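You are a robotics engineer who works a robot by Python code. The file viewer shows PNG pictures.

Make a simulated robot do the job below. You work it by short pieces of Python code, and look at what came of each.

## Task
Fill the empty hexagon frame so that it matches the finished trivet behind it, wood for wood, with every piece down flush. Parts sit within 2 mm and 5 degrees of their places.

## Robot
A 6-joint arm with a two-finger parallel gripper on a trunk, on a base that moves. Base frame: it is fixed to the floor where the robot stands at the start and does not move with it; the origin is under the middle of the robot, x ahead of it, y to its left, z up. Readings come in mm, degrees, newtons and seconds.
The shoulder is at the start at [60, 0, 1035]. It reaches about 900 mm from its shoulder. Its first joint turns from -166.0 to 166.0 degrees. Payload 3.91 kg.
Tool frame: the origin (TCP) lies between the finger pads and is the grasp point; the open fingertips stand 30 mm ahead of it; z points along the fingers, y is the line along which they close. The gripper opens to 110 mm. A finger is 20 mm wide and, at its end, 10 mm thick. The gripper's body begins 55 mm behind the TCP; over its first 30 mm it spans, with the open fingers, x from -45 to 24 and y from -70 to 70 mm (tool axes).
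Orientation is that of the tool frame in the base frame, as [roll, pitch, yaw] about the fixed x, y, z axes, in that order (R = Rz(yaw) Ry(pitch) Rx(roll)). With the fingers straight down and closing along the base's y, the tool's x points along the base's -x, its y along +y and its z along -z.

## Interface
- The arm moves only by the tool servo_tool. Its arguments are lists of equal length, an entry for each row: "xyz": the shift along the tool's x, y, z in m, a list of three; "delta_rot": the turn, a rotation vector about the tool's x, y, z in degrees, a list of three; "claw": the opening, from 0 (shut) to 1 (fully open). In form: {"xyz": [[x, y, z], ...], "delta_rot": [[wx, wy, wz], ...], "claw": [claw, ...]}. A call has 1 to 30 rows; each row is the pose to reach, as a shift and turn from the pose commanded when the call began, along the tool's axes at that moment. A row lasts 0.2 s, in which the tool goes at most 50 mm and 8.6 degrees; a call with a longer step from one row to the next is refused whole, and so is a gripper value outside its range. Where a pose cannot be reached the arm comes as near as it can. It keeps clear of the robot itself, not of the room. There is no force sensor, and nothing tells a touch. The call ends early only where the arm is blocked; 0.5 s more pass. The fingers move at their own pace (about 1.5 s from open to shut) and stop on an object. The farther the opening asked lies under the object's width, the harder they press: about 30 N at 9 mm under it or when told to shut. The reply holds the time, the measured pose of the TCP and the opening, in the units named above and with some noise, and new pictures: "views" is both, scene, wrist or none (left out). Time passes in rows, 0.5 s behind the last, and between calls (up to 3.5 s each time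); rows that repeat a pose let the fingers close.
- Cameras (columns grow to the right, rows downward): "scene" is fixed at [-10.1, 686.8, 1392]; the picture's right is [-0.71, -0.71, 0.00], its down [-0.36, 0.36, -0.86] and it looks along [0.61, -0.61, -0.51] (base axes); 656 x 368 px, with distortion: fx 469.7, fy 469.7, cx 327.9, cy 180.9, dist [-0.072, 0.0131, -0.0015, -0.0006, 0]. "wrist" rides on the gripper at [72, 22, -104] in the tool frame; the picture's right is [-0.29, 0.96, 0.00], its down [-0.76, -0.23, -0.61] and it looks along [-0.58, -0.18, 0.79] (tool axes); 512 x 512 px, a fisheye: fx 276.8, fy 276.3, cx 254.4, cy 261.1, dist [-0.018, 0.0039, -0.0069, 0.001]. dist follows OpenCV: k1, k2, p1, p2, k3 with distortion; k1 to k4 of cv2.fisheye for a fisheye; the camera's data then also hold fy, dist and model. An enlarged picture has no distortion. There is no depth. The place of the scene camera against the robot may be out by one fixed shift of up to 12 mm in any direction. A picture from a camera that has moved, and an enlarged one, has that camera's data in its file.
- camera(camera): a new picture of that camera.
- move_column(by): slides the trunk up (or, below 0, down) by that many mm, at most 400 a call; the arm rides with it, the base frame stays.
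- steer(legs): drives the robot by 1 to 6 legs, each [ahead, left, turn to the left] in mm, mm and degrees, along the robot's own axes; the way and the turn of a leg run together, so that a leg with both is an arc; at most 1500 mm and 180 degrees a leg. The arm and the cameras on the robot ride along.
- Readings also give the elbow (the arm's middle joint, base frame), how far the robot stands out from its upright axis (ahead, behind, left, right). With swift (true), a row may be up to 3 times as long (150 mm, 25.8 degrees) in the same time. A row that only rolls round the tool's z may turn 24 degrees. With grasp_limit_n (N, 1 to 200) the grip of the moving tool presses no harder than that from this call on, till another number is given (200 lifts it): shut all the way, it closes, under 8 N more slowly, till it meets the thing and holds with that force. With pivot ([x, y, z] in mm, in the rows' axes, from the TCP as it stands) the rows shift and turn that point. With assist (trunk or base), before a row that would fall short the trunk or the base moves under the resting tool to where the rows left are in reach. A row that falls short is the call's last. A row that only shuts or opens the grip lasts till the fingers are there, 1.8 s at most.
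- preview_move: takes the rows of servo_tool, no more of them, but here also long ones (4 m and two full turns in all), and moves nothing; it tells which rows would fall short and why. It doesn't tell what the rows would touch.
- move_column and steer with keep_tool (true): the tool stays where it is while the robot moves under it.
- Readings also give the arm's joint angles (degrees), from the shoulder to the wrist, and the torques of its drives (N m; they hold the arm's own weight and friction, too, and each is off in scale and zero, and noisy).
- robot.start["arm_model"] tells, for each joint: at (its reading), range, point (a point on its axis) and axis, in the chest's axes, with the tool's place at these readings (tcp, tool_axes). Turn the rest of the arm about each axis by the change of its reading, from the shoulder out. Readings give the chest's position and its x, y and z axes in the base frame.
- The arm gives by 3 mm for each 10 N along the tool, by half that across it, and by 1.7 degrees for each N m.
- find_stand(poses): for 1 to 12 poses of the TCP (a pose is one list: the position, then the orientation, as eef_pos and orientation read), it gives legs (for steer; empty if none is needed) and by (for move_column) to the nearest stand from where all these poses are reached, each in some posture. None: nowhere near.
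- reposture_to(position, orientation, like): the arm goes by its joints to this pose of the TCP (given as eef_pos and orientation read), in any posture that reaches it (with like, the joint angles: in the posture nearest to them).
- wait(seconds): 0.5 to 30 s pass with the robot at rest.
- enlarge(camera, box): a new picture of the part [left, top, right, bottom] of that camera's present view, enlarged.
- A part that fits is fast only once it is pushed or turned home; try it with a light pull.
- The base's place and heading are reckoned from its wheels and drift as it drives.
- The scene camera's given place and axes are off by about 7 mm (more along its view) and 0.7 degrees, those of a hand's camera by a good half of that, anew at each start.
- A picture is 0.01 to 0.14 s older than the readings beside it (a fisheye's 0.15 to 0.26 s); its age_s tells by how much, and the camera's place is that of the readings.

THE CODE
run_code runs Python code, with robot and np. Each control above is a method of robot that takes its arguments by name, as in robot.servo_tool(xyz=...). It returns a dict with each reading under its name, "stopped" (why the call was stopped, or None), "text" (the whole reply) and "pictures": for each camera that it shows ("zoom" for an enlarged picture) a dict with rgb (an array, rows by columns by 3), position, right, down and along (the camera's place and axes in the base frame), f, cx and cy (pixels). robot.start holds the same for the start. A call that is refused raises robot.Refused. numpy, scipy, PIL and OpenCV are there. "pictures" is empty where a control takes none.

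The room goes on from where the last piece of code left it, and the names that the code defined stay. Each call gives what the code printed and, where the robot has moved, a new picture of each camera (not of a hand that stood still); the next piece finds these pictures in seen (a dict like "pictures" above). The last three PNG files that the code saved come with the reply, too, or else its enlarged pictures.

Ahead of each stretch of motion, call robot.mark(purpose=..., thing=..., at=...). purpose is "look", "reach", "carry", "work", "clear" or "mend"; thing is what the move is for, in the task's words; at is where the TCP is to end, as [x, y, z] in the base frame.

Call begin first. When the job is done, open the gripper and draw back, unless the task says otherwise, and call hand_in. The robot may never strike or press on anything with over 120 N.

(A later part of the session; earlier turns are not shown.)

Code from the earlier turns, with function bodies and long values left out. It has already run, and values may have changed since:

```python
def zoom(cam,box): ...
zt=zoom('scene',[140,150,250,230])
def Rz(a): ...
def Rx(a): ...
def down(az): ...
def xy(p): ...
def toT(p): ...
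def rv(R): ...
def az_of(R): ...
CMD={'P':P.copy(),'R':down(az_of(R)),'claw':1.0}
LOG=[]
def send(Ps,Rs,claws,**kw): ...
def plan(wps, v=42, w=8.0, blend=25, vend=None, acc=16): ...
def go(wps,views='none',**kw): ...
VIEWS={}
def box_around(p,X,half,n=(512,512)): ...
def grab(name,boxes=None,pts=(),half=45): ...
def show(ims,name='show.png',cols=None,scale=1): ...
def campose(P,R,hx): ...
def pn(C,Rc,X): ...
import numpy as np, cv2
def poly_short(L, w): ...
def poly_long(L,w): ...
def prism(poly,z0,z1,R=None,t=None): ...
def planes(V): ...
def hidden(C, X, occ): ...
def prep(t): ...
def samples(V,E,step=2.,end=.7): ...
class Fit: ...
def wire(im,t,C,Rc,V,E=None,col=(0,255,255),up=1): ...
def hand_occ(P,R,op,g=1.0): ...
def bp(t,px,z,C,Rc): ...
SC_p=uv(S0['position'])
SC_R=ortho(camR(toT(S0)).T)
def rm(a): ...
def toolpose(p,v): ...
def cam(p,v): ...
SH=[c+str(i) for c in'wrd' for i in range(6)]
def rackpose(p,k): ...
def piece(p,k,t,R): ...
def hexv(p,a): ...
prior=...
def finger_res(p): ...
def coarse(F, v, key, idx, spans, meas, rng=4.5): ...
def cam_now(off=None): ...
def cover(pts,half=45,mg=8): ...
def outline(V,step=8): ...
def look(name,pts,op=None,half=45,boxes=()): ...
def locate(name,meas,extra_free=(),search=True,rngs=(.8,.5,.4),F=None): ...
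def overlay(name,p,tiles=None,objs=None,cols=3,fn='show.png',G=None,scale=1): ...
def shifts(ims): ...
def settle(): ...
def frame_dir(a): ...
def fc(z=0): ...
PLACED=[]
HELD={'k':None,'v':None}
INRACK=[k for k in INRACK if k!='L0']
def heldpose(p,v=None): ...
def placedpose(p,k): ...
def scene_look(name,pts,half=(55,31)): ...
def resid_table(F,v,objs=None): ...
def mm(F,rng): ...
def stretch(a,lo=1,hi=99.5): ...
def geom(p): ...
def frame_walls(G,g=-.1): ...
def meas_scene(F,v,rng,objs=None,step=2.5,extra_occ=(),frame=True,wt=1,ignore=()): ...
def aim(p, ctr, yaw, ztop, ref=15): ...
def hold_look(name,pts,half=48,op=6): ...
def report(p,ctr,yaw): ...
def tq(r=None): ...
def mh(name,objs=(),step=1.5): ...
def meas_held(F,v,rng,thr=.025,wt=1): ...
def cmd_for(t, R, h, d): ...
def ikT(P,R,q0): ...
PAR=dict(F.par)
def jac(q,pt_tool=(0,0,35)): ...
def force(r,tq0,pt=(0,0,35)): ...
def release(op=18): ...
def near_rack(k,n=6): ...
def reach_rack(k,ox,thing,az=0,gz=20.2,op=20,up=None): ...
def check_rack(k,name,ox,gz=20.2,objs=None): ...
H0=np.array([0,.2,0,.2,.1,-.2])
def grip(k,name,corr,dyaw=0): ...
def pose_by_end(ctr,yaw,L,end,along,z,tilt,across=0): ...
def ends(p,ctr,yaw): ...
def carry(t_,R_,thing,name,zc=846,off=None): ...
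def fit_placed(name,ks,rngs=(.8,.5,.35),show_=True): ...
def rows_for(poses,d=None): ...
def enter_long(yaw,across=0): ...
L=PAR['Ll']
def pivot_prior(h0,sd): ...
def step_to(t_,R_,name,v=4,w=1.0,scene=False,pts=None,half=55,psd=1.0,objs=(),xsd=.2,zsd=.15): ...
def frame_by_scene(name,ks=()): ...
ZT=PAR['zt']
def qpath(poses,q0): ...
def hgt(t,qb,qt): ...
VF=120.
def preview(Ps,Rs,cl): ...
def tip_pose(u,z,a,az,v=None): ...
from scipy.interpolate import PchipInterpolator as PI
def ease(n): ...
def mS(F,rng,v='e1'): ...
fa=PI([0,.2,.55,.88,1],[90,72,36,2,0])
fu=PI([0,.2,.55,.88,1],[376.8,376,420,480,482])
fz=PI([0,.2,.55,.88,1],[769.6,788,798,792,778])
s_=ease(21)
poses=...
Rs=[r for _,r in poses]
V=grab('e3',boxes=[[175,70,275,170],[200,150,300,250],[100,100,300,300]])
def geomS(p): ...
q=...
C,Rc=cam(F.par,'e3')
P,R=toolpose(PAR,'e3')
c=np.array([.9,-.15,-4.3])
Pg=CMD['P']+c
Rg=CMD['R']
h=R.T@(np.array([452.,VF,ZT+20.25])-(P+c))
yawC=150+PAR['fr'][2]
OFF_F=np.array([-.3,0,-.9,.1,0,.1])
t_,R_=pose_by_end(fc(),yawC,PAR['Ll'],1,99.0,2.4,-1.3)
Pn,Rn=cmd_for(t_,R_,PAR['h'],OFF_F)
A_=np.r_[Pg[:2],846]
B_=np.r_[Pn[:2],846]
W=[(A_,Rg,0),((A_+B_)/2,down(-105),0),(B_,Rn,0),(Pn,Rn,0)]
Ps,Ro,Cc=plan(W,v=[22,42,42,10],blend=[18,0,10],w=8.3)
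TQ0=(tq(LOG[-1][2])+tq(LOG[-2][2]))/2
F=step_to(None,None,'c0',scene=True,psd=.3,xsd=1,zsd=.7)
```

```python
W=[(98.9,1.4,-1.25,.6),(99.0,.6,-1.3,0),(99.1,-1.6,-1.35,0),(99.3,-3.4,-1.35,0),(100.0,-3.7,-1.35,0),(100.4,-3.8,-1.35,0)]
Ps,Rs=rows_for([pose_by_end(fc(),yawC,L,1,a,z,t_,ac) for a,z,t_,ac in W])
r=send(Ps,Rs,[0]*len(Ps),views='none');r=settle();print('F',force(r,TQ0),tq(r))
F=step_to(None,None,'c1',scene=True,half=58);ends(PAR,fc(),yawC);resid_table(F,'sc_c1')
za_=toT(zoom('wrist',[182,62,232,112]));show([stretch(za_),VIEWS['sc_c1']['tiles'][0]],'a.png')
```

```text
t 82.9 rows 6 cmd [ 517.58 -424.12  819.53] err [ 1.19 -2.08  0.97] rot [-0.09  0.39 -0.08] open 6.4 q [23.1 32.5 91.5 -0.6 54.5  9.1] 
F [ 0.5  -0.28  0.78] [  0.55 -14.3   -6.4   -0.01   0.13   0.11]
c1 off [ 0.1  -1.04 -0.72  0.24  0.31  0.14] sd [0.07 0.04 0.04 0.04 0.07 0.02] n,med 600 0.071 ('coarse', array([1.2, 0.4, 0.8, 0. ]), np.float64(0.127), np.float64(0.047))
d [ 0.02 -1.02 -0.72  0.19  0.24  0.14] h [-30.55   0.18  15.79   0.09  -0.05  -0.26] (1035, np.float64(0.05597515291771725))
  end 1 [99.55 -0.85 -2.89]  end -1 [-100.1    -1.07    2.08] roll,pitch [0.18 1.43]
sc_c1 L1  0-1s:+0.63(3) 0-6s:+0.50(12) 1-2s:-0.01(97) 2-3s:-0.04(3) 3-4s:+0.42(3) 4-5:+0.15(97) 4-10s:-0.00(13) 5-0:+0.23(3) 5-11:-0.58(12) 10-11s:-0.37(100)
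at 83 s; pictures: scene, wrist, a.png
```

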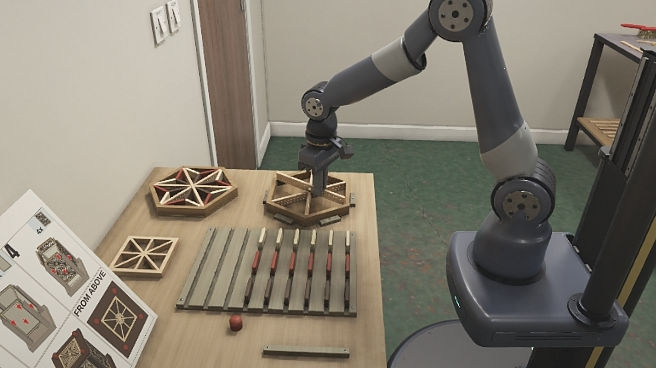

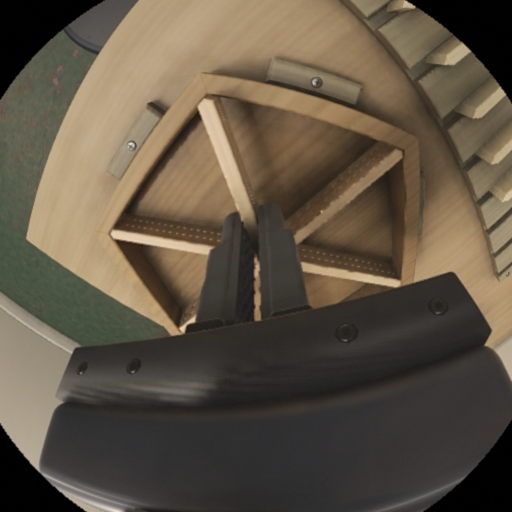

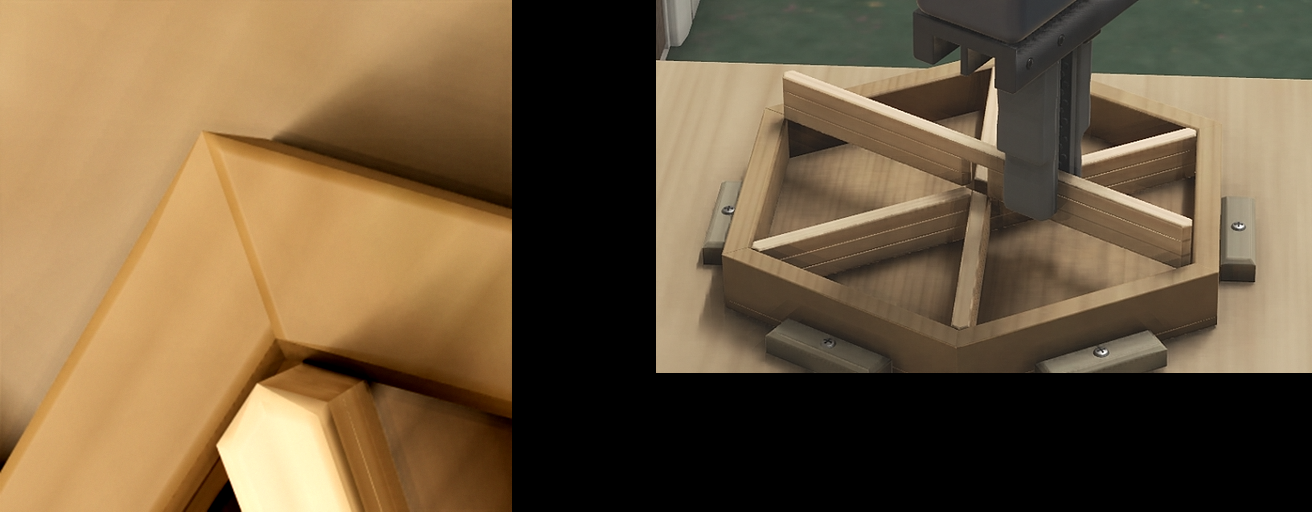

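```python
W=[(99.75,-2.9,-1.43,-.35),(100.05,-3.0,-1.43,0),(100.25,-3.6,-1.3,0),(100.25,-4.0,-.85,0),(100.25,-4.4,-.35,0),(100.2,-5.,0.05,0),(100.15,-5.4,0.1,0),(100.15,-5.5,0.1,0)]
Ps,Rs=rows_for([pose_by_end(fc(),yawC,L,1,a,z,t_,ac) for a,z,t_,ac in W])
r=send(Ps,Rs,[0]*len(Ps),views='none');print('F',force(r,TQ0),tq(r))
F=step_to(None,None,'c2',scene=True,half=60);ends(PAR,fc(),yawC);resid_table(F,'sc_c2');show(VIEWS['sc_c2']['tiles'],'a.png',scale=1.5)
```

```text
t 85.1 rows 8 cmd [ 517.39 -425.2   815.08] err [ 0.19 -2.47 -0.58] rot [ 0.05  0.16 -0.1 ] open 6.4 q [23.6 33.5 90.8  0.  55.5  8.4] 
F [ 1.75 -0.15  2.32] [  0.66 -14.58  -5.36  -0.17   0.33   0.05]
c2 off [-0.13 -1.09 -0.15  0.32 -0.03  0.26] sd [0.07 0.04 0.04 0.04 0.07 0.02] n,med 594 0.056 ('coarse', array([0.  , 0.  , 0.8 , 0.33]), np.float64(0.124), np.float64(0.046))
d [-0.1  -1.06 -0.21  0.31 -0.    0.24] h [-30.59   0.21  16.27   0.06   0.3   -0.27] (965, np.float64(0.07223247823764437))
  end 1 [100.21   0.07  -5.07]  end -1 [-99.5   -0.32  -6.06] roll,pitch [-0.25 -0.29]
sc_c2 L1  0-1s:+0.14(2) 0-6s:-0.43(4) 1-2s:+0.15(97) 2-3s:+0.26(2) 4-5:-0.08(96) 4-10s:-0.30(4) 5-0:-1.02(3) 5-11:+0.02(10) 10-11s:-0.37(79)
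at 85 s; pictures: scene, wrist, a.png
```

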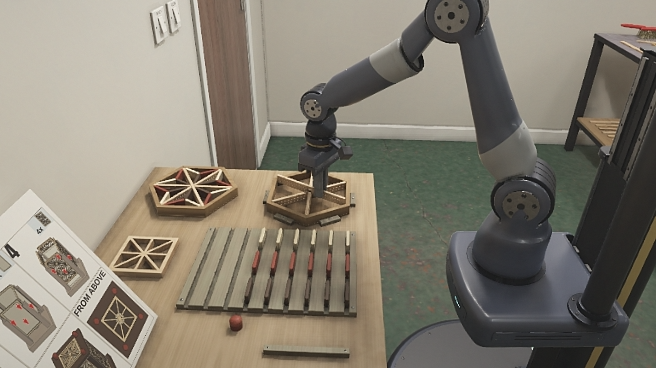

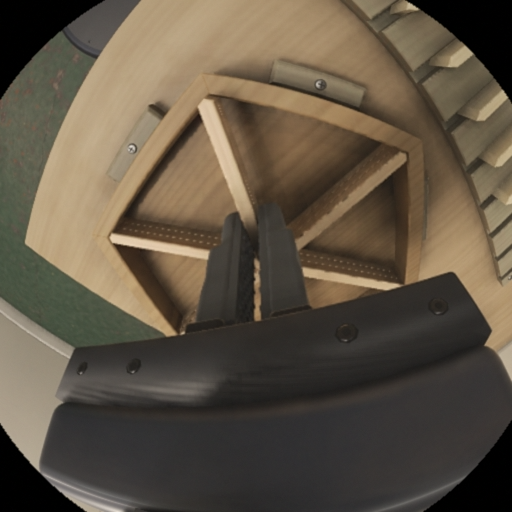

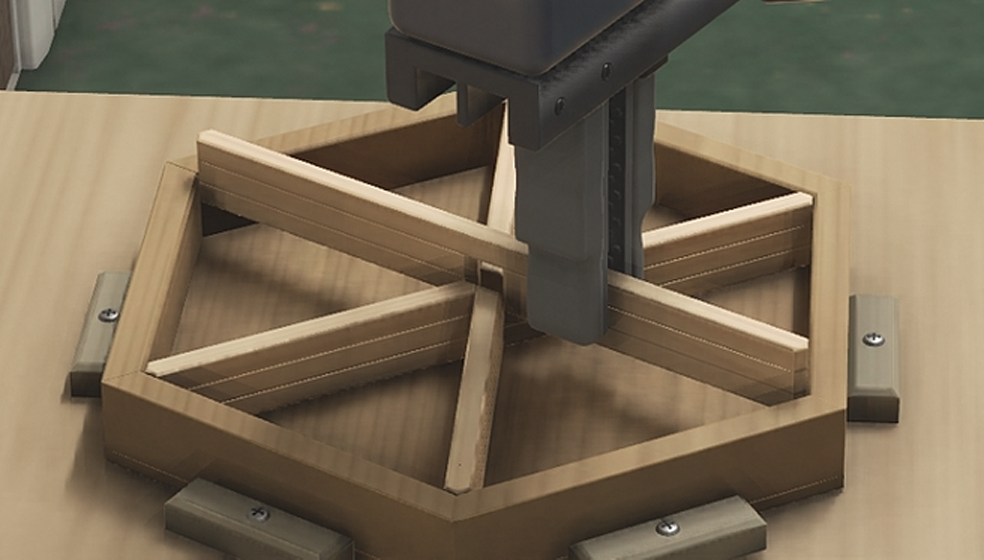

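```python
P0=CMD['P'].copy();R0=CMD['R'];dv=-.55*frame_dir(150)
ok=True
for zs_ in([-.3,-2,-4.5],[-7,-8.7,-11],[-13.5,-15.6]):
    r=send([P0+dv+[0,0,z] for z in zs_],[R0]*len(zs_),[0]*len(zs_),views='none');f=force(r,TQ0);print('F',f,tq(r))
    if f[2]>4: ok=False;break
    dv=dv+np.clip(np.r_[f[:2],0]*.12,-.3,.3)*(np.abs(np.r_[f[:2],0])>.8)
r=settle();print('F',force(r,TQ0))
F=step_to(None,None,'c3',scene=True,half=62);ends(PAR,fc(),yawC);show(VIEWS['sc_c3']['tiles'],'a.png',scale=1.5)
```

```text
t 86.0 rows 3 cmd [ 517.86 -425.48  810.58] err [ 0.01 -1.12 -0.68] rot [ 0.1   0.25 -0.  ] open 6.4 q [23.6 34.  91.   0.  54.9  8.4] 
F [ 1.95 -0.26  1.05] [  0.71 -14.6   -5.65  -0.14   0.41   0.13]
t 87.1 rows 3 cmd [ 518.09 -425.48  804.08] err [-0.22 -1.26 -0.58] rot [-0.04  0.21 -0.  ] open 6.4 q [23.5 34.7 91.4 -0.1 53.8  8.4] 
F [ 0.86 -0.89  0.43] [  0.51 -14.71  -6.19   0.1    0.24   0.1 ]
t 87.6 rows 2 cmd [ 518.2  -425.59  799.48] err [-0.94 -1.54  1.52] rot [-0.11 -0.1  -0.1 ] open 6.4 q [23.6 35.  91.7 -0.1 53.   8.4] 
F [-0.25 -0.42  3.7 ] [ -0.11 -13.02  -5.98  -0.03  -0.02   0.13]
F [ 0.38 -0.48  2.88]
c3 off [-0.67 -0.56 -0.3   0.02  0.09  0.19] sd [0.05 0.03 0.04 0.04 0.08 0.02] n,med 549 0.054 ('coarse', array([-0.4,  0.4,  0.8,  0. ]), np.float64(0.125), np.float64(0.045))
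d [-0.76 -0.61 -0.26  0.01 -0.02  0.2 ] h [-30.59   0.15  15.68   0.06  -0.19  -0.27] (792, np.float64(0.04761842125833331))
  end 1 [ 99.84   0.09 -21.16]  end -1 [-99.86  -0.14 -19.9 ] roll,pitch [0.01 0.36]
at 88 s; pictures: scene, wrist, a.png
```

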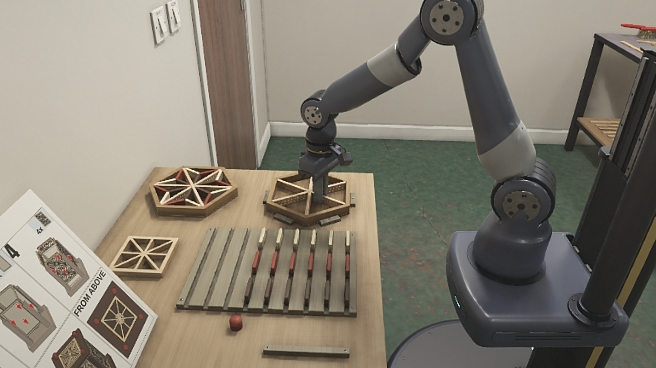

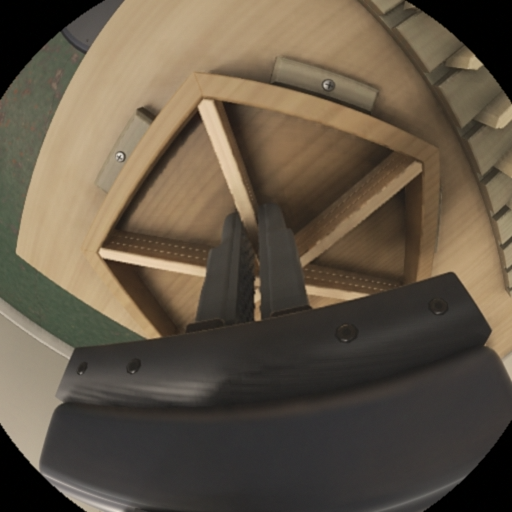

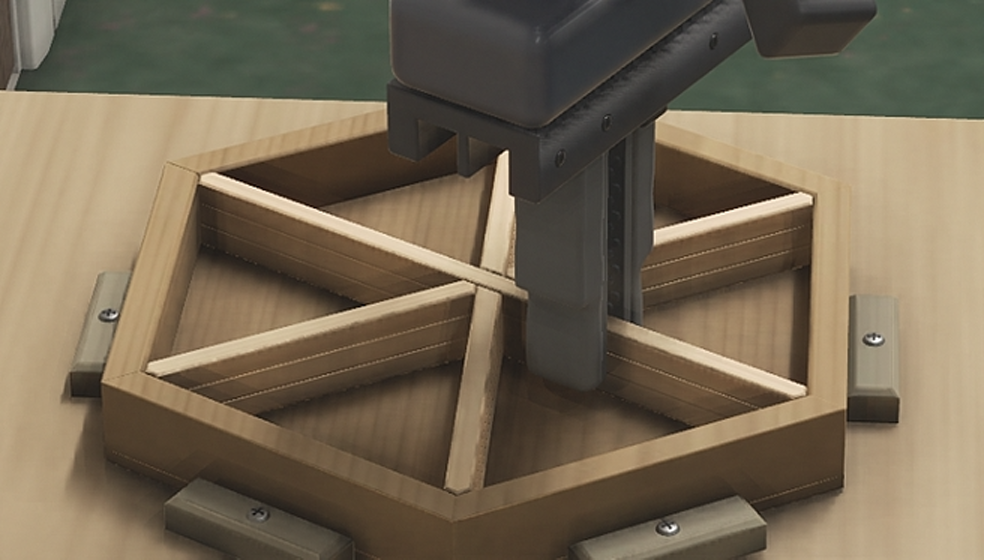

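```python
PAR['p_L1']=np.array([*PAR['fr'][:2],yawC,-.75,0,0]);PLACED.append('L1');HELD['k']=None
for k in('L0','L2'): PAR['p_'+k][3]=-.75
PAR.update(cc=.75,hs=19.55,hl=19.55);HELD['flip']=False
def heldpose(p,v=None):
    P,R=toolpose(p,v or HELD['v']);h=p['h'];return P+R@h[:3],R@rm(h[3:])@Rx(180)@Rz(180 if HELD['flip'] else 0)
def cmd_for(t,R,h,d):
    Rt=R@Rz(180 if HELD['flip'] else 0)@Rx(180)@rm(h[3:]).T;Pt=t-Rt@h[:3];return Pt-d[:3],rm(d[3:]).T@Rt
def cap(p,k,t,R):
    c=p['cc']
    if k[0]=='L': pl=poly_long(p['Ll']-2*c/np.cos(np.pi/6),p['wl']-2*c)
    else: a,b=2*c,c/np.cos(np.pi/6);pl=poly_short(p['Ls']-a-b,p['ws']-2*c)+[(a-b)/2,0]
    return prism(pl,-.1,c,R,t)
def geom(p):
    G={}
    for k,(t,R) in [(k,rackpose(p,k)) for k in INRACK if k in USE or not USE]+[(k,placedpose(p,k)) for k in PLACED]+([(HELD['k'],heldpose(p))] if HELD['k'] else []):
        G[k]=piece(p,k,t,R);G[k+'^']=cap(p,k,t,R)
    G['Fi']=prism(hexv(p,p['ai']),p['zb'],p['zf']-p['ch']);G['Fo']=prism(hexv(p,p['ao']),p['zt'],p['zf']);G['Fc']=prism(hexv(p,p['ai']+p['cw']),p['zf']-p['ch'],p['zf'])
    return G
USE=[]
def cam(p,v):
    if v.startswith('sc'):
        d=p['d_sc'];C,Rc=SC_p+d[:3],rm(d[3:])@SC_R
        if 'fs_'+v in p: s=p['fs_'+v];o=np.r_[p['fr'][:2],0];D=Rz(-s[2]);C=o+D@(C-o-[s[0],s[1],0]);Rc=D@Rc
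        return C,Rc
    return campose(*toolpose(p,v),p['he'])
def hand_of(p,v,g):
    if v.startswith('sc'): return hand_occ(*VIEWS[v]['hand'],3.5) if 'hand' in VIEWS[v] else []
    return hand_occ(*toolpose(p,v),VIEWS[v].get('op',VIEWS[v]['claw']*110),g)
def meas_piece(F,v,k,rng,step=1.2,wt=1,thr=.035):
    p=F.par;G=F.geom(p);C,Rc=F.cam(p,v);V=G[k];Vc=G[k+'^'];ctr=V[:6].mean(0);inr=k in INRACK;held=k==HELD['k']
    N,d=planes(V);fv=N@C-d>0;Eb=[];Ec=[]
    for i in range(6):
        j=(i+1)%6
        if not fv[i]:
            (Eb if (N[i]+N[6])@(C-V[i])>0 else Ec).append((i,j,True))
        elif held and k[0]=='L': Eb.append((6+i,6+j,True))
        if fv[i]!=fv[i-1 if i else 5]: Eb.append((i,6+i,True))
        elif fv[i] and held: Eb.append((i,6+i,False))
    occ=hand_of(p,v,.7 if held else 1.2)
    for o in G:
        if o[0]!='F' and o[-1]!='^' and o!=k and (o[0]=='L' or np.linalg.norm(G[o][:6].mean(0)-ctr)<(160 if k[0]=='L' else 85)):
            if inr and o not in INRACK: continue
            occ.append((G[o],.4 if (inr or o==HELD['k']) else 0.));occ.append((G[o+'^'],.1))
    if not inr: occ+=frame_walls(G,0)
    keep=lambda X:((X[:,2]>p['zs']-10.5)|(not inr))&((k[0]!='L')|(np.linalg.norm((X-ctr)[:,:2],axis=1)>9))&((X[:,2]>ctr[2]-15.5)|(k[0]=='L'))
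    st=step*(1.5 if k[0]=='L' else 1)
    F.measure(v,VIEWS[v]['tiles'],k,V,samples(V,Eb,st,.5),occ,rng,keep,wt=wt,thr=thr)
    F.measure(v,VIEWS[v]['tiles'],k+'^',Vc,samples(Vc,Ec,st,.5),occ,rng,keep,wt=wt,thr=thr)
def meas_frame(F,v,rng,step=1.8):
    p=F.par;G=F.geom(p);C,Rc=F.cam(p,v);sc=v.startswith('sc')
    occ=hand_of(p,v,1.5)+frame_walls(G)+[(G[o],.3 if o==HELD['k'] else 0.05) for o in G if o[0]!='F' and o[:2] not in INRACK]
    N,d=planes(G['Fi']);fv=N@C-d>0;cv=[(-N[i]*p['ch']+np.array([0,0,p['cw']]))@(C-G['Fi'][i])>0 for i in range(6)]
    E={'Fo':[(i,(i+1)%6,True) for i in range(6)],'Fi':[(i,(i+1)%6,bool(fv[i])) for i in range(6) if cv[i]]+[(6+i,6+(i+1)%6,True) for i in range(6) if not fv[i]],'Fc':[(i,(i+1)%6,True) for i in range(6) if not cv[i]]}
    for k in E: F.measure(v,VIEWS[v]['tiles'],k,G[k],samples(G[k],E[k],step,2),occ,rng,thr=.035)
sv=list(PLACED);PLACED[:]=[]
F=Fit(dict(PAR),prior,geom,cam);vs=['v0','v1','v2','v3','g1','g2']
fr_=['d_'+v for v in vs]+['rack','rowp','zs','Ls','ws','he','g','d_sc']
for v in('g1','g2','v3'): prior['d_'+v]=(np.array([0,-.4,-.3,0,0,0]),np.array([.8,.6,.7,.15,.15,.25]))
for rng in(.6,.4,.3):
    F.M=[]
    for v in vs:
        for k in SH: meas_piece(F,v,k,rng,step=2.5)
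    for v in('v0','v1','sc'): meas_frame(F,v,rng*(1.5 if v=='sc' else 1),3)
    for k in SH: meas_piece(F,'sc',k,rng*1.5,step=3)
    print(F.solve(fr_,fs=rng/6,nfev=6,extra=finger_res))
for k in fr_: print(k,np.round(F.par[k],2),np.round(F.sd[k],2))
resid_table(F,'v1',['w1','w2','w3','w1^','w2^']);resid_table(F,'v3',['d5','d4','d5^','d4^','r4','r4^'])
PLACED[:]=sv;Fcal=F
# layout check on the finished trivet
def slot(p,beta,c,ctr=None,yaw0=None):
    ctr=np.r_[p['fr'][:2],0] if ctr is None else ctr;y0=p['fr'][2] if yaw0 is None else yaw0
    Rr=(p['ai']-p['wl'])*2/3;e=lambda a:np.array([np.cos(np.radians(a+y0)),np.sin(np.radians(a+y0)),0])
    a=beta+{'d':0,'r':120,'w':240}[c];cen=ctr+(p['wl']+Rr)*e(beta)
    return cen-Rr*e(a),(a+y0)%360,cen
ztT=toT(zt);C,Rc=cam(PAR,'sc');ctrT=bp(ztT,(322,167),784,C,Rc);v1_=bp(ztT,(503,172),784,C,Rc)-ctrT;yT=np.degrees(np.arctan2(v1_[1],v1_[0]))-30;print(ctrT,yT,np.linalg.norm(v1_))
im=cv2.resize(ztT['rgb'],None,fx=2,fy=2,interpolation=cv2.INTER_CUBIC)
for b in range(0,360,60):
    for c in'drw':
        a_,y_,cen=slot(PAR,b,c,ctrT,yT);X=(a_+cen)/2;q=(pn(C,Rc,X)*ztT['f']+[ztT['cx'],ztT['cy']])*2
        cv2.putText(im,c.upper(),(int(q[0])-8,int(q[1])+8),cv2.FONT_HERSHEY_SIMPLEX,.8,(0,80,255),2)
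show([im],'a.png')
```

```text
(2963, np.float64(0.05734048267161385))
(2979, np.float64(0.05157540783610831))
(2898, np.float64(0.04901812744525992))
d_v0 [ 0.12  0.6   0.28  0.04 -0.06 -0.11] [0.17 0.13 0.26 0.06 0.07 0.06]
d_v1 [-0.12  1.53 -1.27  0.13 -0.01 -0.11] [0.15 0.21 0.24 0.08 0.07 0.06]
d_v2 [-3.89 -1.57 -0.26 -0.04  0.22  0.8 ] [0.15 0.18 0.27 0.07 0.07 0.06]
d_v3 [-0.61 -0.1  -0.06 -0.11  0.01  0.16] [0.19 0.21 0.31 0.1  0.1  0.09]
d_g1 [ 0.21 -0.04 -0.21  0.16  0.   -0.22] [0.24 0.22 0.33 0.09 0.08 0.07]
d_g2 [-1.19 -0.09 -1.43  0.08 -0.11 -0.07] [0.2  0.19 0.29 0.08 0.07 0.07]
rack [ 450.8  -185.84   -0.18] [0.14 0.1  0.03]
rowp 77.02 0.04
zs 784.77 0.12
Ls 52.39 0.04
ws 6.92 0.04
he [-2.58 -1.61  7.98  0.01  0.    0.12] [0.2  0.18 0.25 0.06 0.07 0.06]
g [0.81 4.18 9.8 ] [0.1  0.11 0.07]
d_sc [11.34 -0.94  2.25  0.7   0.48 -0.44] [0.8  0.39 0.69 0.03 0.05 0.03]
v1 w1  1-2s:+0.02(17) 1-7s:-0.16(2) 2-3s:-0.02(3) 3-9s:-0.06(4)
v1 w2  1-2s:+0.03(17) 1-7s:+0.06(4) 2-3s:-0.05(3) 3-4s:-0.02(3) 4-10s:-0.05(4)
v1 w3  2-3s:-0.05(3) 2-8s:+0.12(4) 3-4s:-0.01(3) 4-5s:-0.06(17) 5-11s:-0.18(4)
v3 r4  1-2s:-0.01(16) 1-7s:+0.01(4)
v3 d4  0-1s:+0.01(3) 0-6s:-0.05(4) 1-2s:-0.01(17) 2-3s:-0.04(3) 3-9s:-0.06(4)
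v3 d5  0-1s:+0.05(3) 0-6s:+0.09(4) 1-2s:+0.02(17) 2-3s:-0.04(3) 3-9s:-0.18(4)
[ 832.24 -448.44  784.  ] -209.90748837939535 97.05091580038734
at 88 s; pictures: a.png
```

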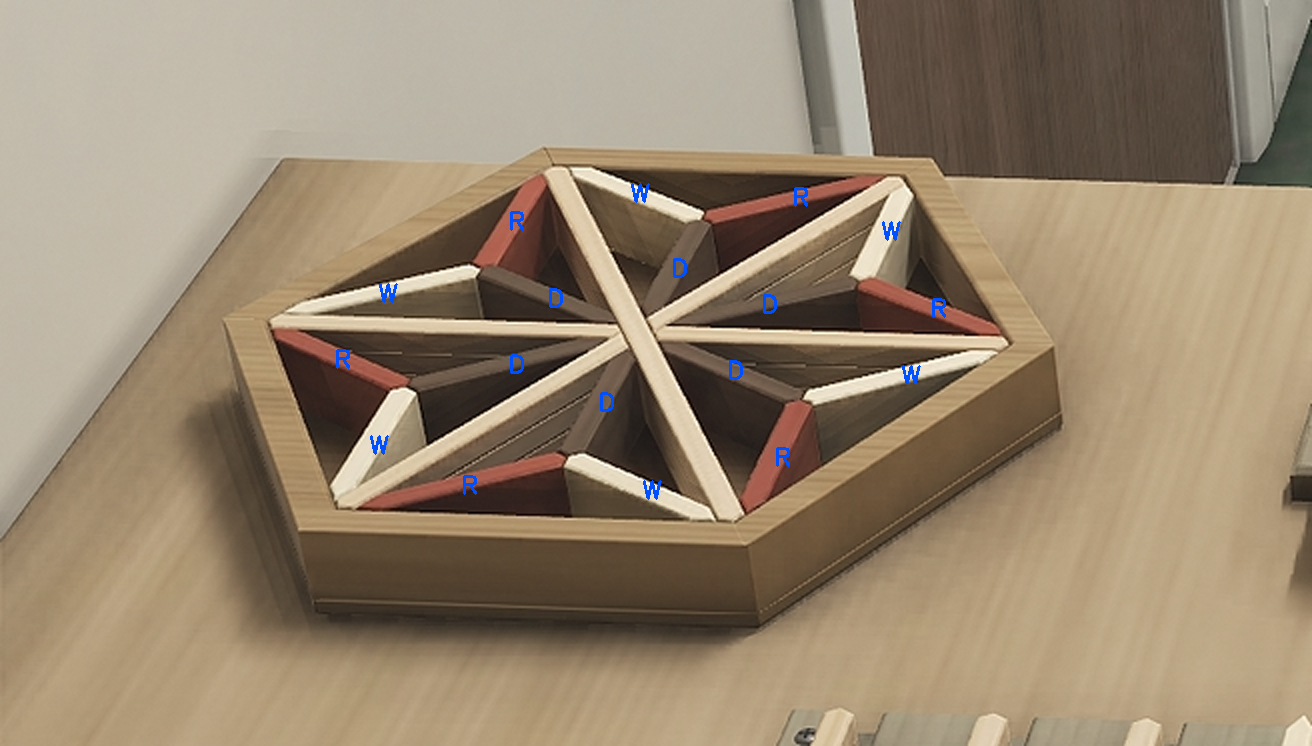

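```python
sv=list(PLACED);PLACED[:]=[];F=Fcal;F.par['he']=PAR['he'].copy()
F.solve(['d_'+v for v in vs]+['rack','rowp','zs','Ls','ws','d_sc'],fs=.05,nfev=6);PLACED[:]=sv
for k in('rack','rowp','zs','Ls','ws','d_sc'): PAR[k]=F.par[k];print(k,np.round(PAR[k],2))
H0=np.array([0,.18,0,.12,.0,-.22]);OX=12.8;GZ=20.2
OFF_R=np.array([-.3,-.2,-.4,0,0,0.]);OFF_F=np.array([-.2,-.6,-.7,.1,.05,.1])
def run_rows(Ps,Ro,C,**kw):
    k=int(np.ceil(len(Ps)/30));m=int(np.ceil(len(Ps)/k))
    for a in range(0,len(Ps),m): r=send(Ps[a:a+m],Ro[a:a+m],C[a:a+m],views='none',**kw)
    return r
def q7_of(P,R): return (181.2-az_of(R)-(1.3-np.degrees(np.arctan2(P[1]+261,P[0]-112)))+180)%360-180
def transfer(P1,R1,z0,zc,c0,c1,slow=()):
    # up, across (turning the way joint 7 allows), down with a gentle last approach
    P0,R0=CMD['P'].copy(),CMD['R'].copy();pre=[P0+[0,0,z] for z in slow]
    dq=q7_of(P1,R1)-q7_of(P0,R0);daz=(az_of(R1)-az_of(R0)+180)%360-180
    if abs(-dq-daz)>180: daz+=360*np.sign(-dq-daz)
    A=np.r_[P0[:2],zc];B=np.r_[P1[:2],zc];Rm=Rz(daz/2)@R0
    if pre: CMD['P']=pre[-1]
    Ps,Ro,C=plan([(A,R0,c0),((A+B)/2,Rm,c1),(B,R1,c1),(P1+[0,0,4.5],R1,c1)],v=[22,42,42,12],blend=[z0,0,9],w=8.45,vend=6,acc=18);CMD['P']=P0
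    tp=[P1+[0,0,z] for z in(1.9,.7,.15,0)]
    return run_rows(pre+Ps+tp,[R0]*len(pre)+Ro+[R1]*len(tp),[c0]*len(pre)+C+[c1]*len(tp))
NAME={'d':'dark','r':'red','w':'white'}
def reach_short(k,flip=False):
    t0,R0=rackpose(PAR,k);tg=t0+R0@[OX,0,0]+[0,0,GZ];Rg=down(az_of(R0)+(180 if flip else 0)-H0[5]*-1);tg=tg-Rg@[0,H0[1],0]-OFF_R[:3]
    robot.mark(purpose='reach',thing=NAME[k[0]]+' short piece in the rack',at=[float(a) for a in xy(tg)])
    return transfer(tg,Rg,9,834,CMD['claw'],18/110,slow=(3,9))
def check_short(k,flip=False):
    name='g_'+k;t0,R0=rackpose(PAR,k);G=geom(PAR);W=cam_now()
    vis=[o for o in INRACK if o!=k and (~hidden(W['position'],G[o][:6],hand_occ(CMD['P'],CMD['R'],18,0))).sum()>=4]
    objs=[k]+sorted(vis,key=lambda o:np.linalg.norm(G[o][:6].mean(0)-W['position']))[:4];USE[:]=[o for o in INRACK]
    V=look(name,np.concatenate([outline(G[o]) for o in objs[1:]]) if len(objs)>1 else np.zeros((0,3)),half=62,boxes=[box_around(W,t0+R0@[-8 if flip else 22,0,0],42)])
    PAR['d_'+name]=OFF_R.copy();prior['d_'+name]=(OFF_R.copy(),np.array([1.2,1.2,.6,.15,.15,.3]))
    F=locate(name,lambda F,rng:[meas_piece(F,name,o,rng,step=1.5) for o in objs],rngs=(.8,.5,.35))
    P,R=toolpose(PAR,name);want=t0+R0@[OX,0,0]+[0,0,GZ]-R@[0,H0[1],0];return F,want-P,name
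def grip_short(k,name,c,flip=False):
    P,R=toolpose(PAR,name);t0,R0=rackpose(PAR,k);c=c*[1,1,1 if abs(c[2])>.7 else 0];Pg=CMD['P']+c;Rg=CMD['R']
    h=R.T@(t0-(P+c));PAR['h']=H0+[h[0],0,h[2],0,0,0]
    if np.linalg.norm(c)>.25: r=send([Pg,Pg],[Rg,Rg],[CMD['claw'],0],views='none')
    else: r=send([CMD['P']],[Rg],[0],views='none')
    INRACK.remove(k);HELD.update(k=k,flip=flip);return r
send([CMD['P']],[CMD['R']],[15/110],views='none') if robot.mark(purpose='clear',thing='top long strip',at=[float(a) for a in xy(CMD['P']+[0,0,30])]) or True else None
reach_short('r0')
F,c,name=check_short('r0');print(c)
show([F.draw(name,t) for t in VIEWS[name]['tiles'][:6]],'a.png',scale=.8)
Vs=scene_look('sc_lat',[fc(785)]);show(Vs['tiles'],'b.png',scale=2)
```

```text
rack [ 450.74 -185.85   -0.16]
rowp 77.04
zs 784.69
Ls 52.41
ws 6.92
d_sc [11.14 -0.9   2.09  0.69  0.48 -0.43]
t 88.8 rows 1 cmd [ 518.2  -425.59  799.48] err [-0.83 -0.96 -1.18] rot [-0.19 -0.05 -0.1 ] open 15.6 q [23.5 35.2 91.8 -0.2 52.8  8.5] 
t 92.7 rows 18 cmd [ 450.89 -172.85  805.29] err [-0.43  1.52  0.91] rot [-0.1   0.   -0.02] open 18.3 q [-13.4  24.  108.4  -0.1  47.6 105.1] 
g_r0 off [-0.79  1.1  -0.21  0.14 -0.13  0.01] sd [0.06 0.07 0.12 0.1  0.12 0.03] n,med 232 0.049 ('coarse', array([-0.4,  1.6,  0.8,  0. ]), np.float64(0.172), np.float64(0.051))
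[ 0.49 -1.3  -0.19]
at 93 s; pictures: scene, wrist, a.png, b.png
```

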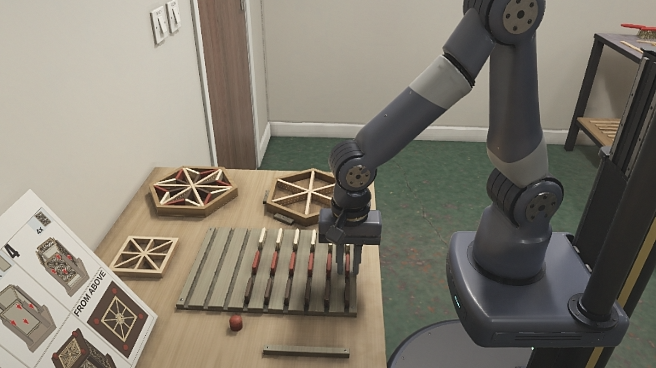

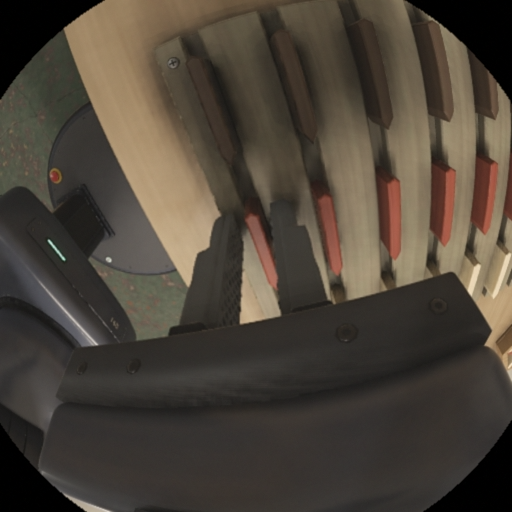

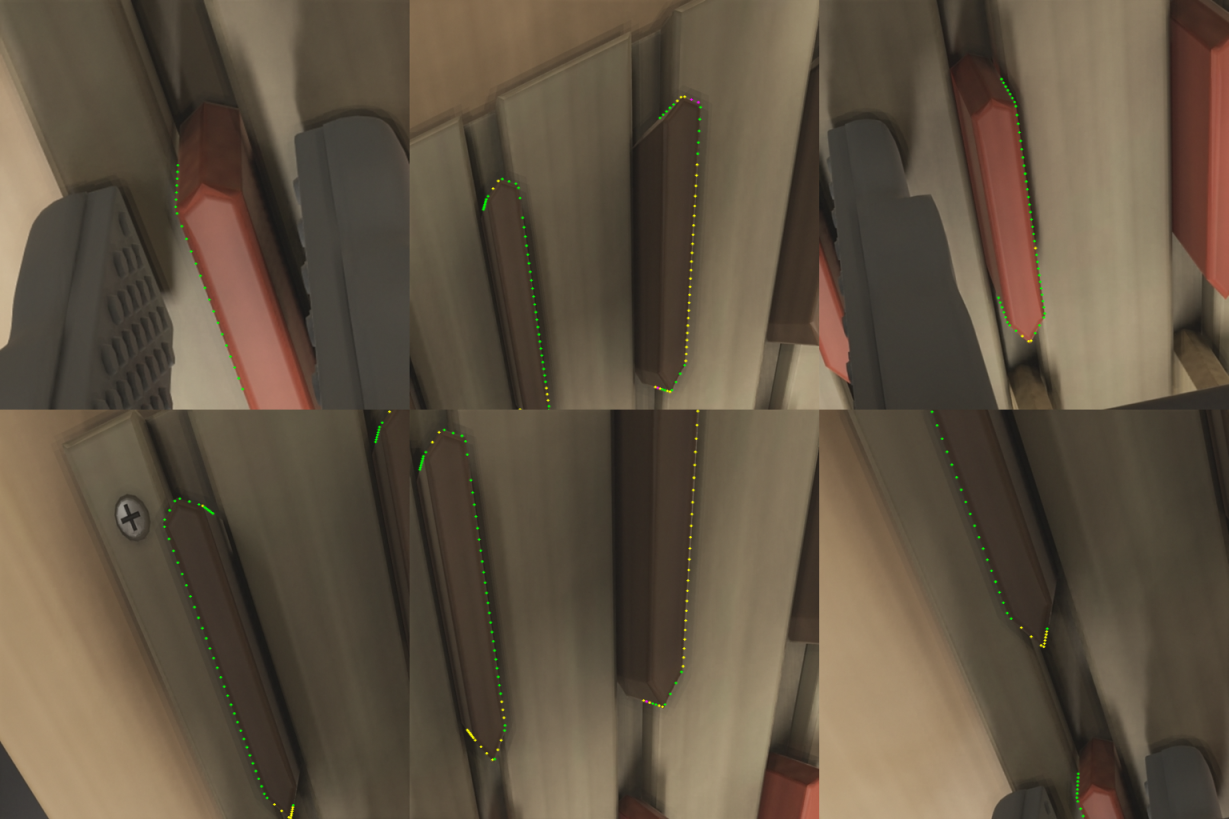

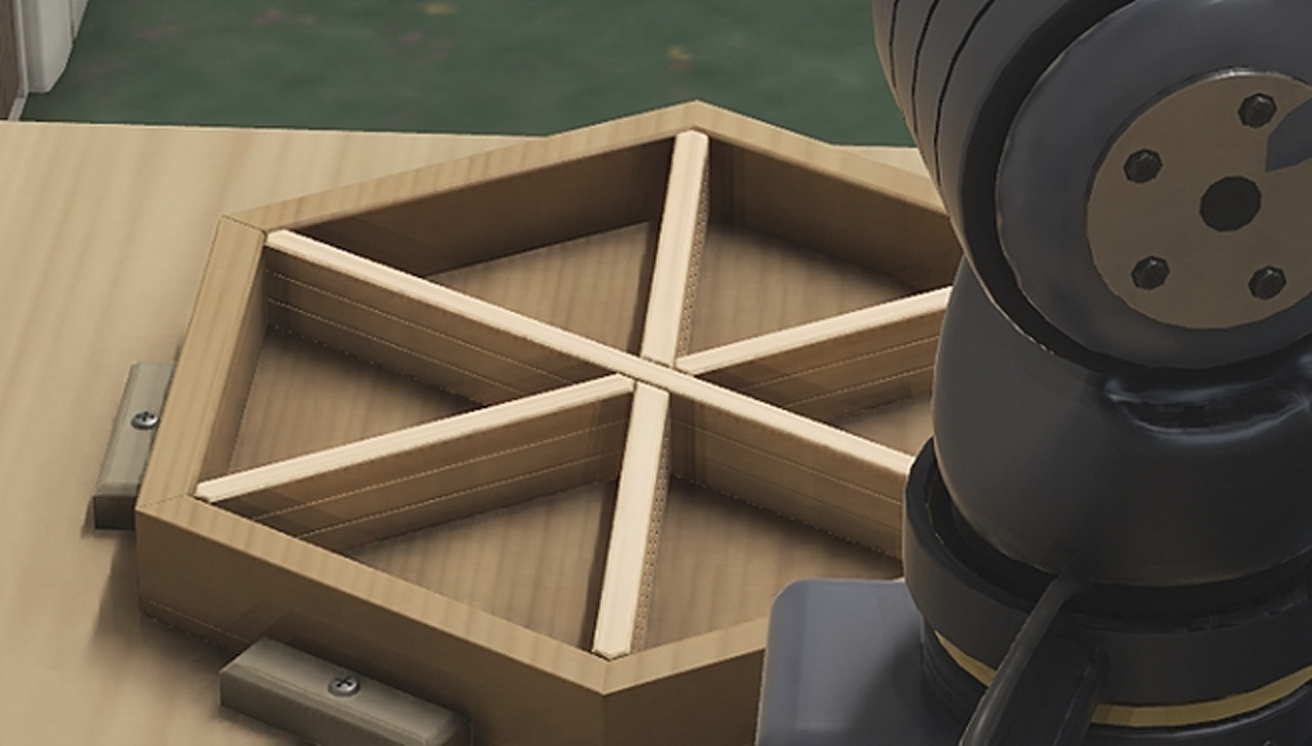

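```python
ORDER=[(0,'r',0),(0,'d',0),(0,'w',0),(60,'w',1),(60,'d',0),(60,'r',0),(120,'d',0),(120,'w',0),(120,'r',0),(180,'r',1),(180,'w',0),(180,'d',0),(240,'w',0),(240,'r',0),(240,'d',0),(300,'d',1),(300,'r',0),(300,'w',0)]
TRI={b:{} for b in range(0,360,60)}
def e_(a): return np.array([np.cos(np.radians(a)),np.sin(np.radians(a)),0])
def isect(n1,d1,n2,d2): return np.r_[np.linalg.solve([n1[:2],n2[:2]],[d1,d2]),0]
def tri_corners(p,beta):
    L_={}
    for nm,a in(('cw',beta-30),('ccw',beta+30)):
        k={30:'L0',90:'L2',150:'L1'}[a%180];q=p['p_'+k];n=e_(q[2]+90)
        if n@e_(beta)<0: n=-n
        L_[nm]=(n,n[:2]@q[:2]+p['wl']/2)
    n=e_(beta+p['fr'][2]);L_['w']=(n,n[:2]@p['fr'][:2]+p['ai'])
    c={'d':isect(*L_['cw'],*L_['ccw']),'r':isect(*L_['cw'],*L_['w']),'w':isect(*L_['ccw'],*L_['w'])}
    return c,sum(c.values())/3
def short_pose(corner,yaw,rho,z,side=0,lat=0):
    # sharp tip rho from its corner, bottom z over the rim, blunt end swung by 'side' mm (ccw +)
    y=yaw+np.degrees(side/PAR['Ls']);t=corner+rho*e_(yaw)+lat*e_(yaw+90)+PAR['Ls']/2*e_(y);t[2]=PAR['zf']+z+20.3;return t,Rz(y)
def target(beta,c):
    cs,cen=tri_corners(PAR,beta);d=cen-cs[c];return cs[c],np.degrees(np.arctan2(d[1],d[0])),np.linalg.norm(d)
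def carry_short(k,beta):
    co,yaw,_=target(beta,k[0]);n=len(TRI[beta])
    Pn,Rn=cmd_for(*short_pose(co,yaw,[1.6,1.3,.9][n],2.6),PAR['h'],OFF_F)
    robot.mark(purpose='carry',thing=NAME[k[0]]+' short piece into its triangle',at=[float(a) for a in xy(Pn-[0,0,23.5])])
    return transfer(Pn,Rn,12,842,0,0)
def measure_hover(name,beta,d0=None,psd=.3,xsd=.5,zsd=.35,scene=True,half=62):
    k=HELD['k'];d0=OFF_F.copy() if d0 is None else d0.copy();HELD['v']=name;VIEWS[name]={'prior':(CMD['P'].copy(),CMD['R'].copy())};PAR['d_'+name]=d0
    USE[:]=['none'];G=geom(PAR);W=cam_now(d0);t,R=heldpose(PAR);sg=-1 if HELD['flip'] else 1
    nb=list(TRI[beta].values());longs=['L0','L1','L2']
    boxes=[box_around(W,t+R@[sg*(PAR['Ls']/2-(8 if HELD['flip'] else -2)),0,-12],40)]
    pts=np.concatenate([outline(G[o],10) for o in['Fi','Fo']+longs+nb]);C=W['position'];pts=pts[np.linalg.norm(pts-C,axis=1)<215]
    V=look(name,pts,op=6.4,half=half,boxes=boxes);PAR['d_'+name]=d0;prior['d_'+name]=(d0.copy(),np.array([1.5,1.5,1,.2,.2,.3]))
    F=Fit(dict(PAR),prior,geom,cam)
    for o in longs: prior['p_'+o]=(np.r_[PAR['p_'+o][:3],-.75,0,0],np.array([.25,.25,.15,.08,.03,.03]))
    for o in nb: prior['p_'+o]=(np.r_[PAR['p_'+o][:3],-.75,0,0],np.array([.4,.4,.8,.1,.1,.1]))
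    ms=lambda rng:(meas_frame(F,name,rng),[meas_piece(F,name,o,rng) for o in longs])
    cs=coarse(F,name,'d_'+name,(0,1,2,5),[(2.8,15),(2.8,15),(1.6,7),(.5,3)],lambda:ms(1))
    for rng in(1.,.6): F.M=[];ms(rng);F.solve(['d_'+name],fs=rng/6,nfev=6)
    h0=PAR['h'].copy();prior['h']=(h0,np.array([5,.1,5,.15,psd,.12]));fr=['d_'+name,'h']+['p_'+o for o in longs+nb]
    sn='sc_'+name
    if scene:
        Vs=scene_look(sn,[fc(790)]);Vs['hand']=(*toolpose(F.par,name),6.4);F.par['fs_'+sn]=np.zeros(3);prior['fs_'+sn]=(np.zeros(3),np.array([.6,.6,.4]))
        for rng in(1.3,.8): F.M=[];meas_frame(F,sn,rng);[meas_piece(F,sn,o,rng) for o in longs];F.solve(['fs_'+sn],fs=.2,nfev=3)
    for rng in(.9,.55,.35):
        F.M=[];ms(min(rng,.6));meas_piece(F,name,k,rng,step=.6)
        for o in nb: meas_piece(F,name,o,rng,step=1.)
        if scene: meas_piece(F,sn,k,rng*1.7,step=1.,wt=.8)
        q=F.solve(fr,fs=rng/6,nfev=6,extra=pivot_prior(h0,np.array([xsd,.2,zsd])))
    for a in fr+(['fs_'+sn] if scene else []): PAR[a]=F.par[a].copy()
    print(name,'d',PAR['d_'+name],'h',PAR['h'],'dh',PAR['h']-h0,'sd',F.sd['h'][[0,2,4]],q[0],round(q[1],3),'tiles',len(V['tiles']),'coarse',round(cs[1],3),round(cs[2],3))
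    return F
def status(beta):
    k=HELD['k'];co,yaw,Rr=target(beta,k[0]);t,R=heldpose(PAR);out=[]
    for e in(-1,1): out.append(Rz(-yaw)@(t+R@[e*PAR['Ls']/2,0,-20.3]-co-[0,0,PAR['zf']]))
    print('  sharp',out[0],'blunt',out[1]-[Rr,0,0],'Rr %.2f'%Rr,'roll,pitch',rv(Rz(-az_of(R))@R)[:2])
    for c,o in TRI[beta].items():
        c2,y2,R2=target(beta,c);t2,R2_=placedpose(PAR,o);print('  nb',o,'sharp',(Rz(-y2)@(t2+R2_@[-PAR['Ls']/2,0,0]-c2))[:2],'blunt',(Rz(-y2)@(t2+R2_@[PAR['Ls']/2,0,0]-c2))[:2]-[R2,0])
    return out
def show_fit(F,name,fn='a.png'):
    T=VIEWS[name]['tiles'];ims=[F.draw(name,T[0]),stretch(T[0]),cv2.resize(VIEWS[name]['W']['rgb'],(512,512))]
    if 'sc_'+name in VIEWS: s=VIEWS['sc_'+name]['tiles'][0];ims+=[s['rgb'][:,60:572],F.draw('sc_'+name,s)[:,60:572]]
    if len(T)>1: ims.append(F.draw(name,T[1]))
    show(ims,fn)
grip_short('r0',name,c);r=carry_short('r0',0);TQ0=tq(r)
F=measure_hover('s0',0);status(0);resid_table(F,'s0');resid_table(F,'sc_s0');show_fit(F,'s0')
```

```text
t 93.6 rows 2 cmd [ 451.38 -174.15  805.29] err [-0.48  1.22  0.61] rot [-0.2   0.   -0.02] open 5.5 q [-13.3  24.1 108.3  -0.2  47.6 105.1] 
t 96.9 rows 16 cmd [ 610.55 -452.22  828.03] err [ 0.13 -2.36 -0.93] rot [-0.14  0.28 -0.48] open 5.5 q [22.4 45.1 68.2 -0.2 66.7 39.9] 
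s0 d [ 0.27 -0.63 -1.34 -0.01  0.33 -0.15] h [-13.23   0.21  20.36   0.11  -0.    -0.2 ] dh [-0.38  0.03  0.   -0.01 -0.    0.02] sd [0.31 0.36 0.3 ] 1089 0.056 tiles 12 coarse 0.145 0.046
  sharp [ 1.11 -0.1   1.93] blunt [ 0.25 -0.33  1.97] Rr 53.27 roll,pitch [ 0.29 -0.04]
s0 Fo  0-1s:+0.01(61) 1-2s:-0.05(59) 2-3s:-0.02(62) 3-4s:+0.13(26) 4-5s:-0.02(21) 5-0s:+0.05(36)
s0 Fi  0-1:-0.05(54) 1-2:+0.12(54) 2-3:-0.18(40) 3-4:-0.19(24) 4-5:+0.01(25) 5-0:+0.12(16) 6-7s:+0.11(52) 7-8s:+0.01(47) 8-9s:+0.14(41) 9-10s:+0.22(24) 10-11s:+0.00(22) 11-6s:-0.10(34)
s0 L0  0-1s:+0.07(3) 1-7s:-0.15(9) 2-3s:-0.03(3) 2-8s:-0.11(8) 4-5s:+0.01(98) 5-0s:+0.09(3)
s0 L0^  3-4s:-0.01(3)
s0 L1  0-1s:-0.11(3) 1-2s:+0.00(76) 5-0s:+0.02(3) 5-11s:+0.31(5)
s0 L2  0-1s:-0.09(3) 1-2s:+0.00(98) 3-4s:+0.03(3) 4-10s:-0.04(10) 5-0s:+0.05(3) 5-11s:+0.23(3)
s0 L2^  2-3s:-0.05(3)
s0 r0  0-6:+0.06(26) 1-7s:-0.24(13) 5-11:-0.13(12)
sc_s0 r0  0-6:-0.53(1) 1-7s:-0.45(1) 5-11:-0.22(1)
at 97 s; pictures: scene, wrist, a.png
```

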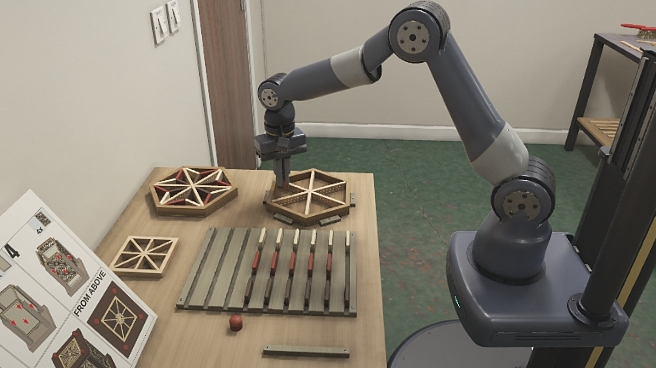

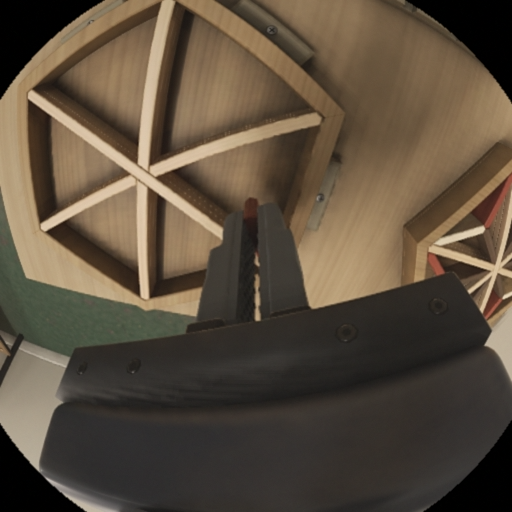

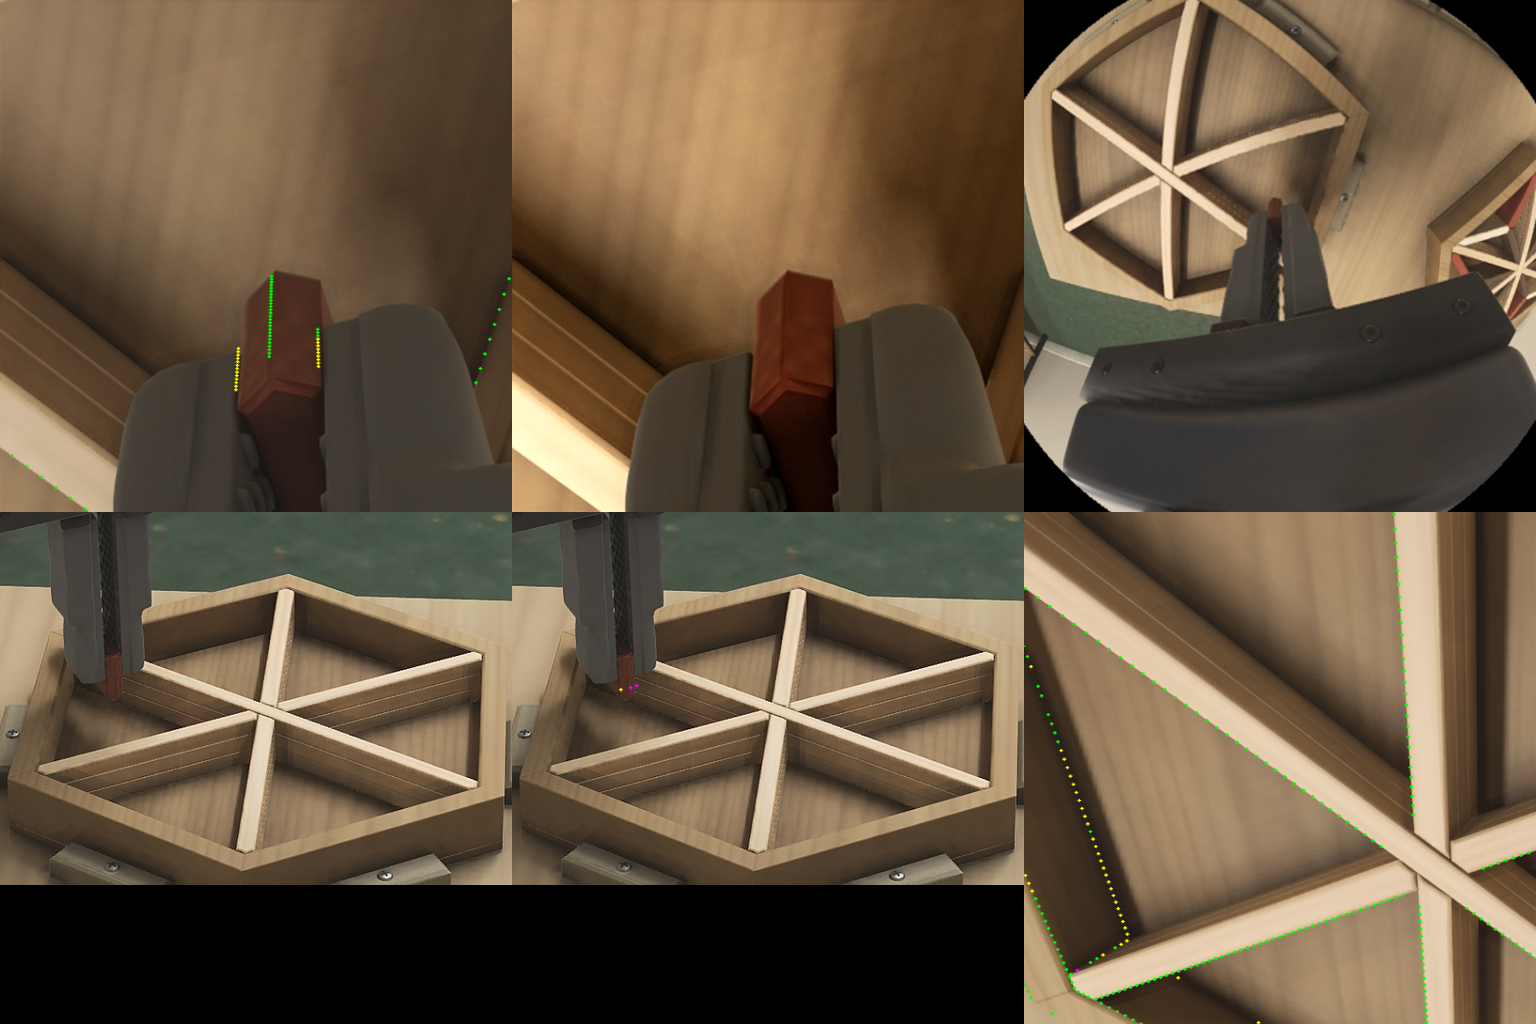

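```python
zz=toT(zoom('wrist',[234,190,270,226]));C,Rc=cam(PAR,'s0');G=geom(PAR)
im=cv2.resize(stretch(zz,1,97),None,fx=1.5,fy=1.5,interpolation=cv2.INTER_CUBIC);im2=im.copy()
wire(im2,zz,C,Rc,G['r0'],up=1.5);wire(im2,zz,C,Rc,G['r0^'],[(0,1,0),(0,5,0),(1,2,0),(4,5,0)],up=1.5,col=(255,255,0))
show([im,im2],'a.png');print(zz['f'])
zs_=toT(zoom('scene',[268,172,300,190]));C,Rc=cam(PAR,'sc_s0');im=stretch(zs_);im2=wire(im.copy(),zs_,C,Rc,G['r0']);show([im,im2],'b.png')
```

```text
1910.0
at 97 s; pictures: a.png, b.png
```

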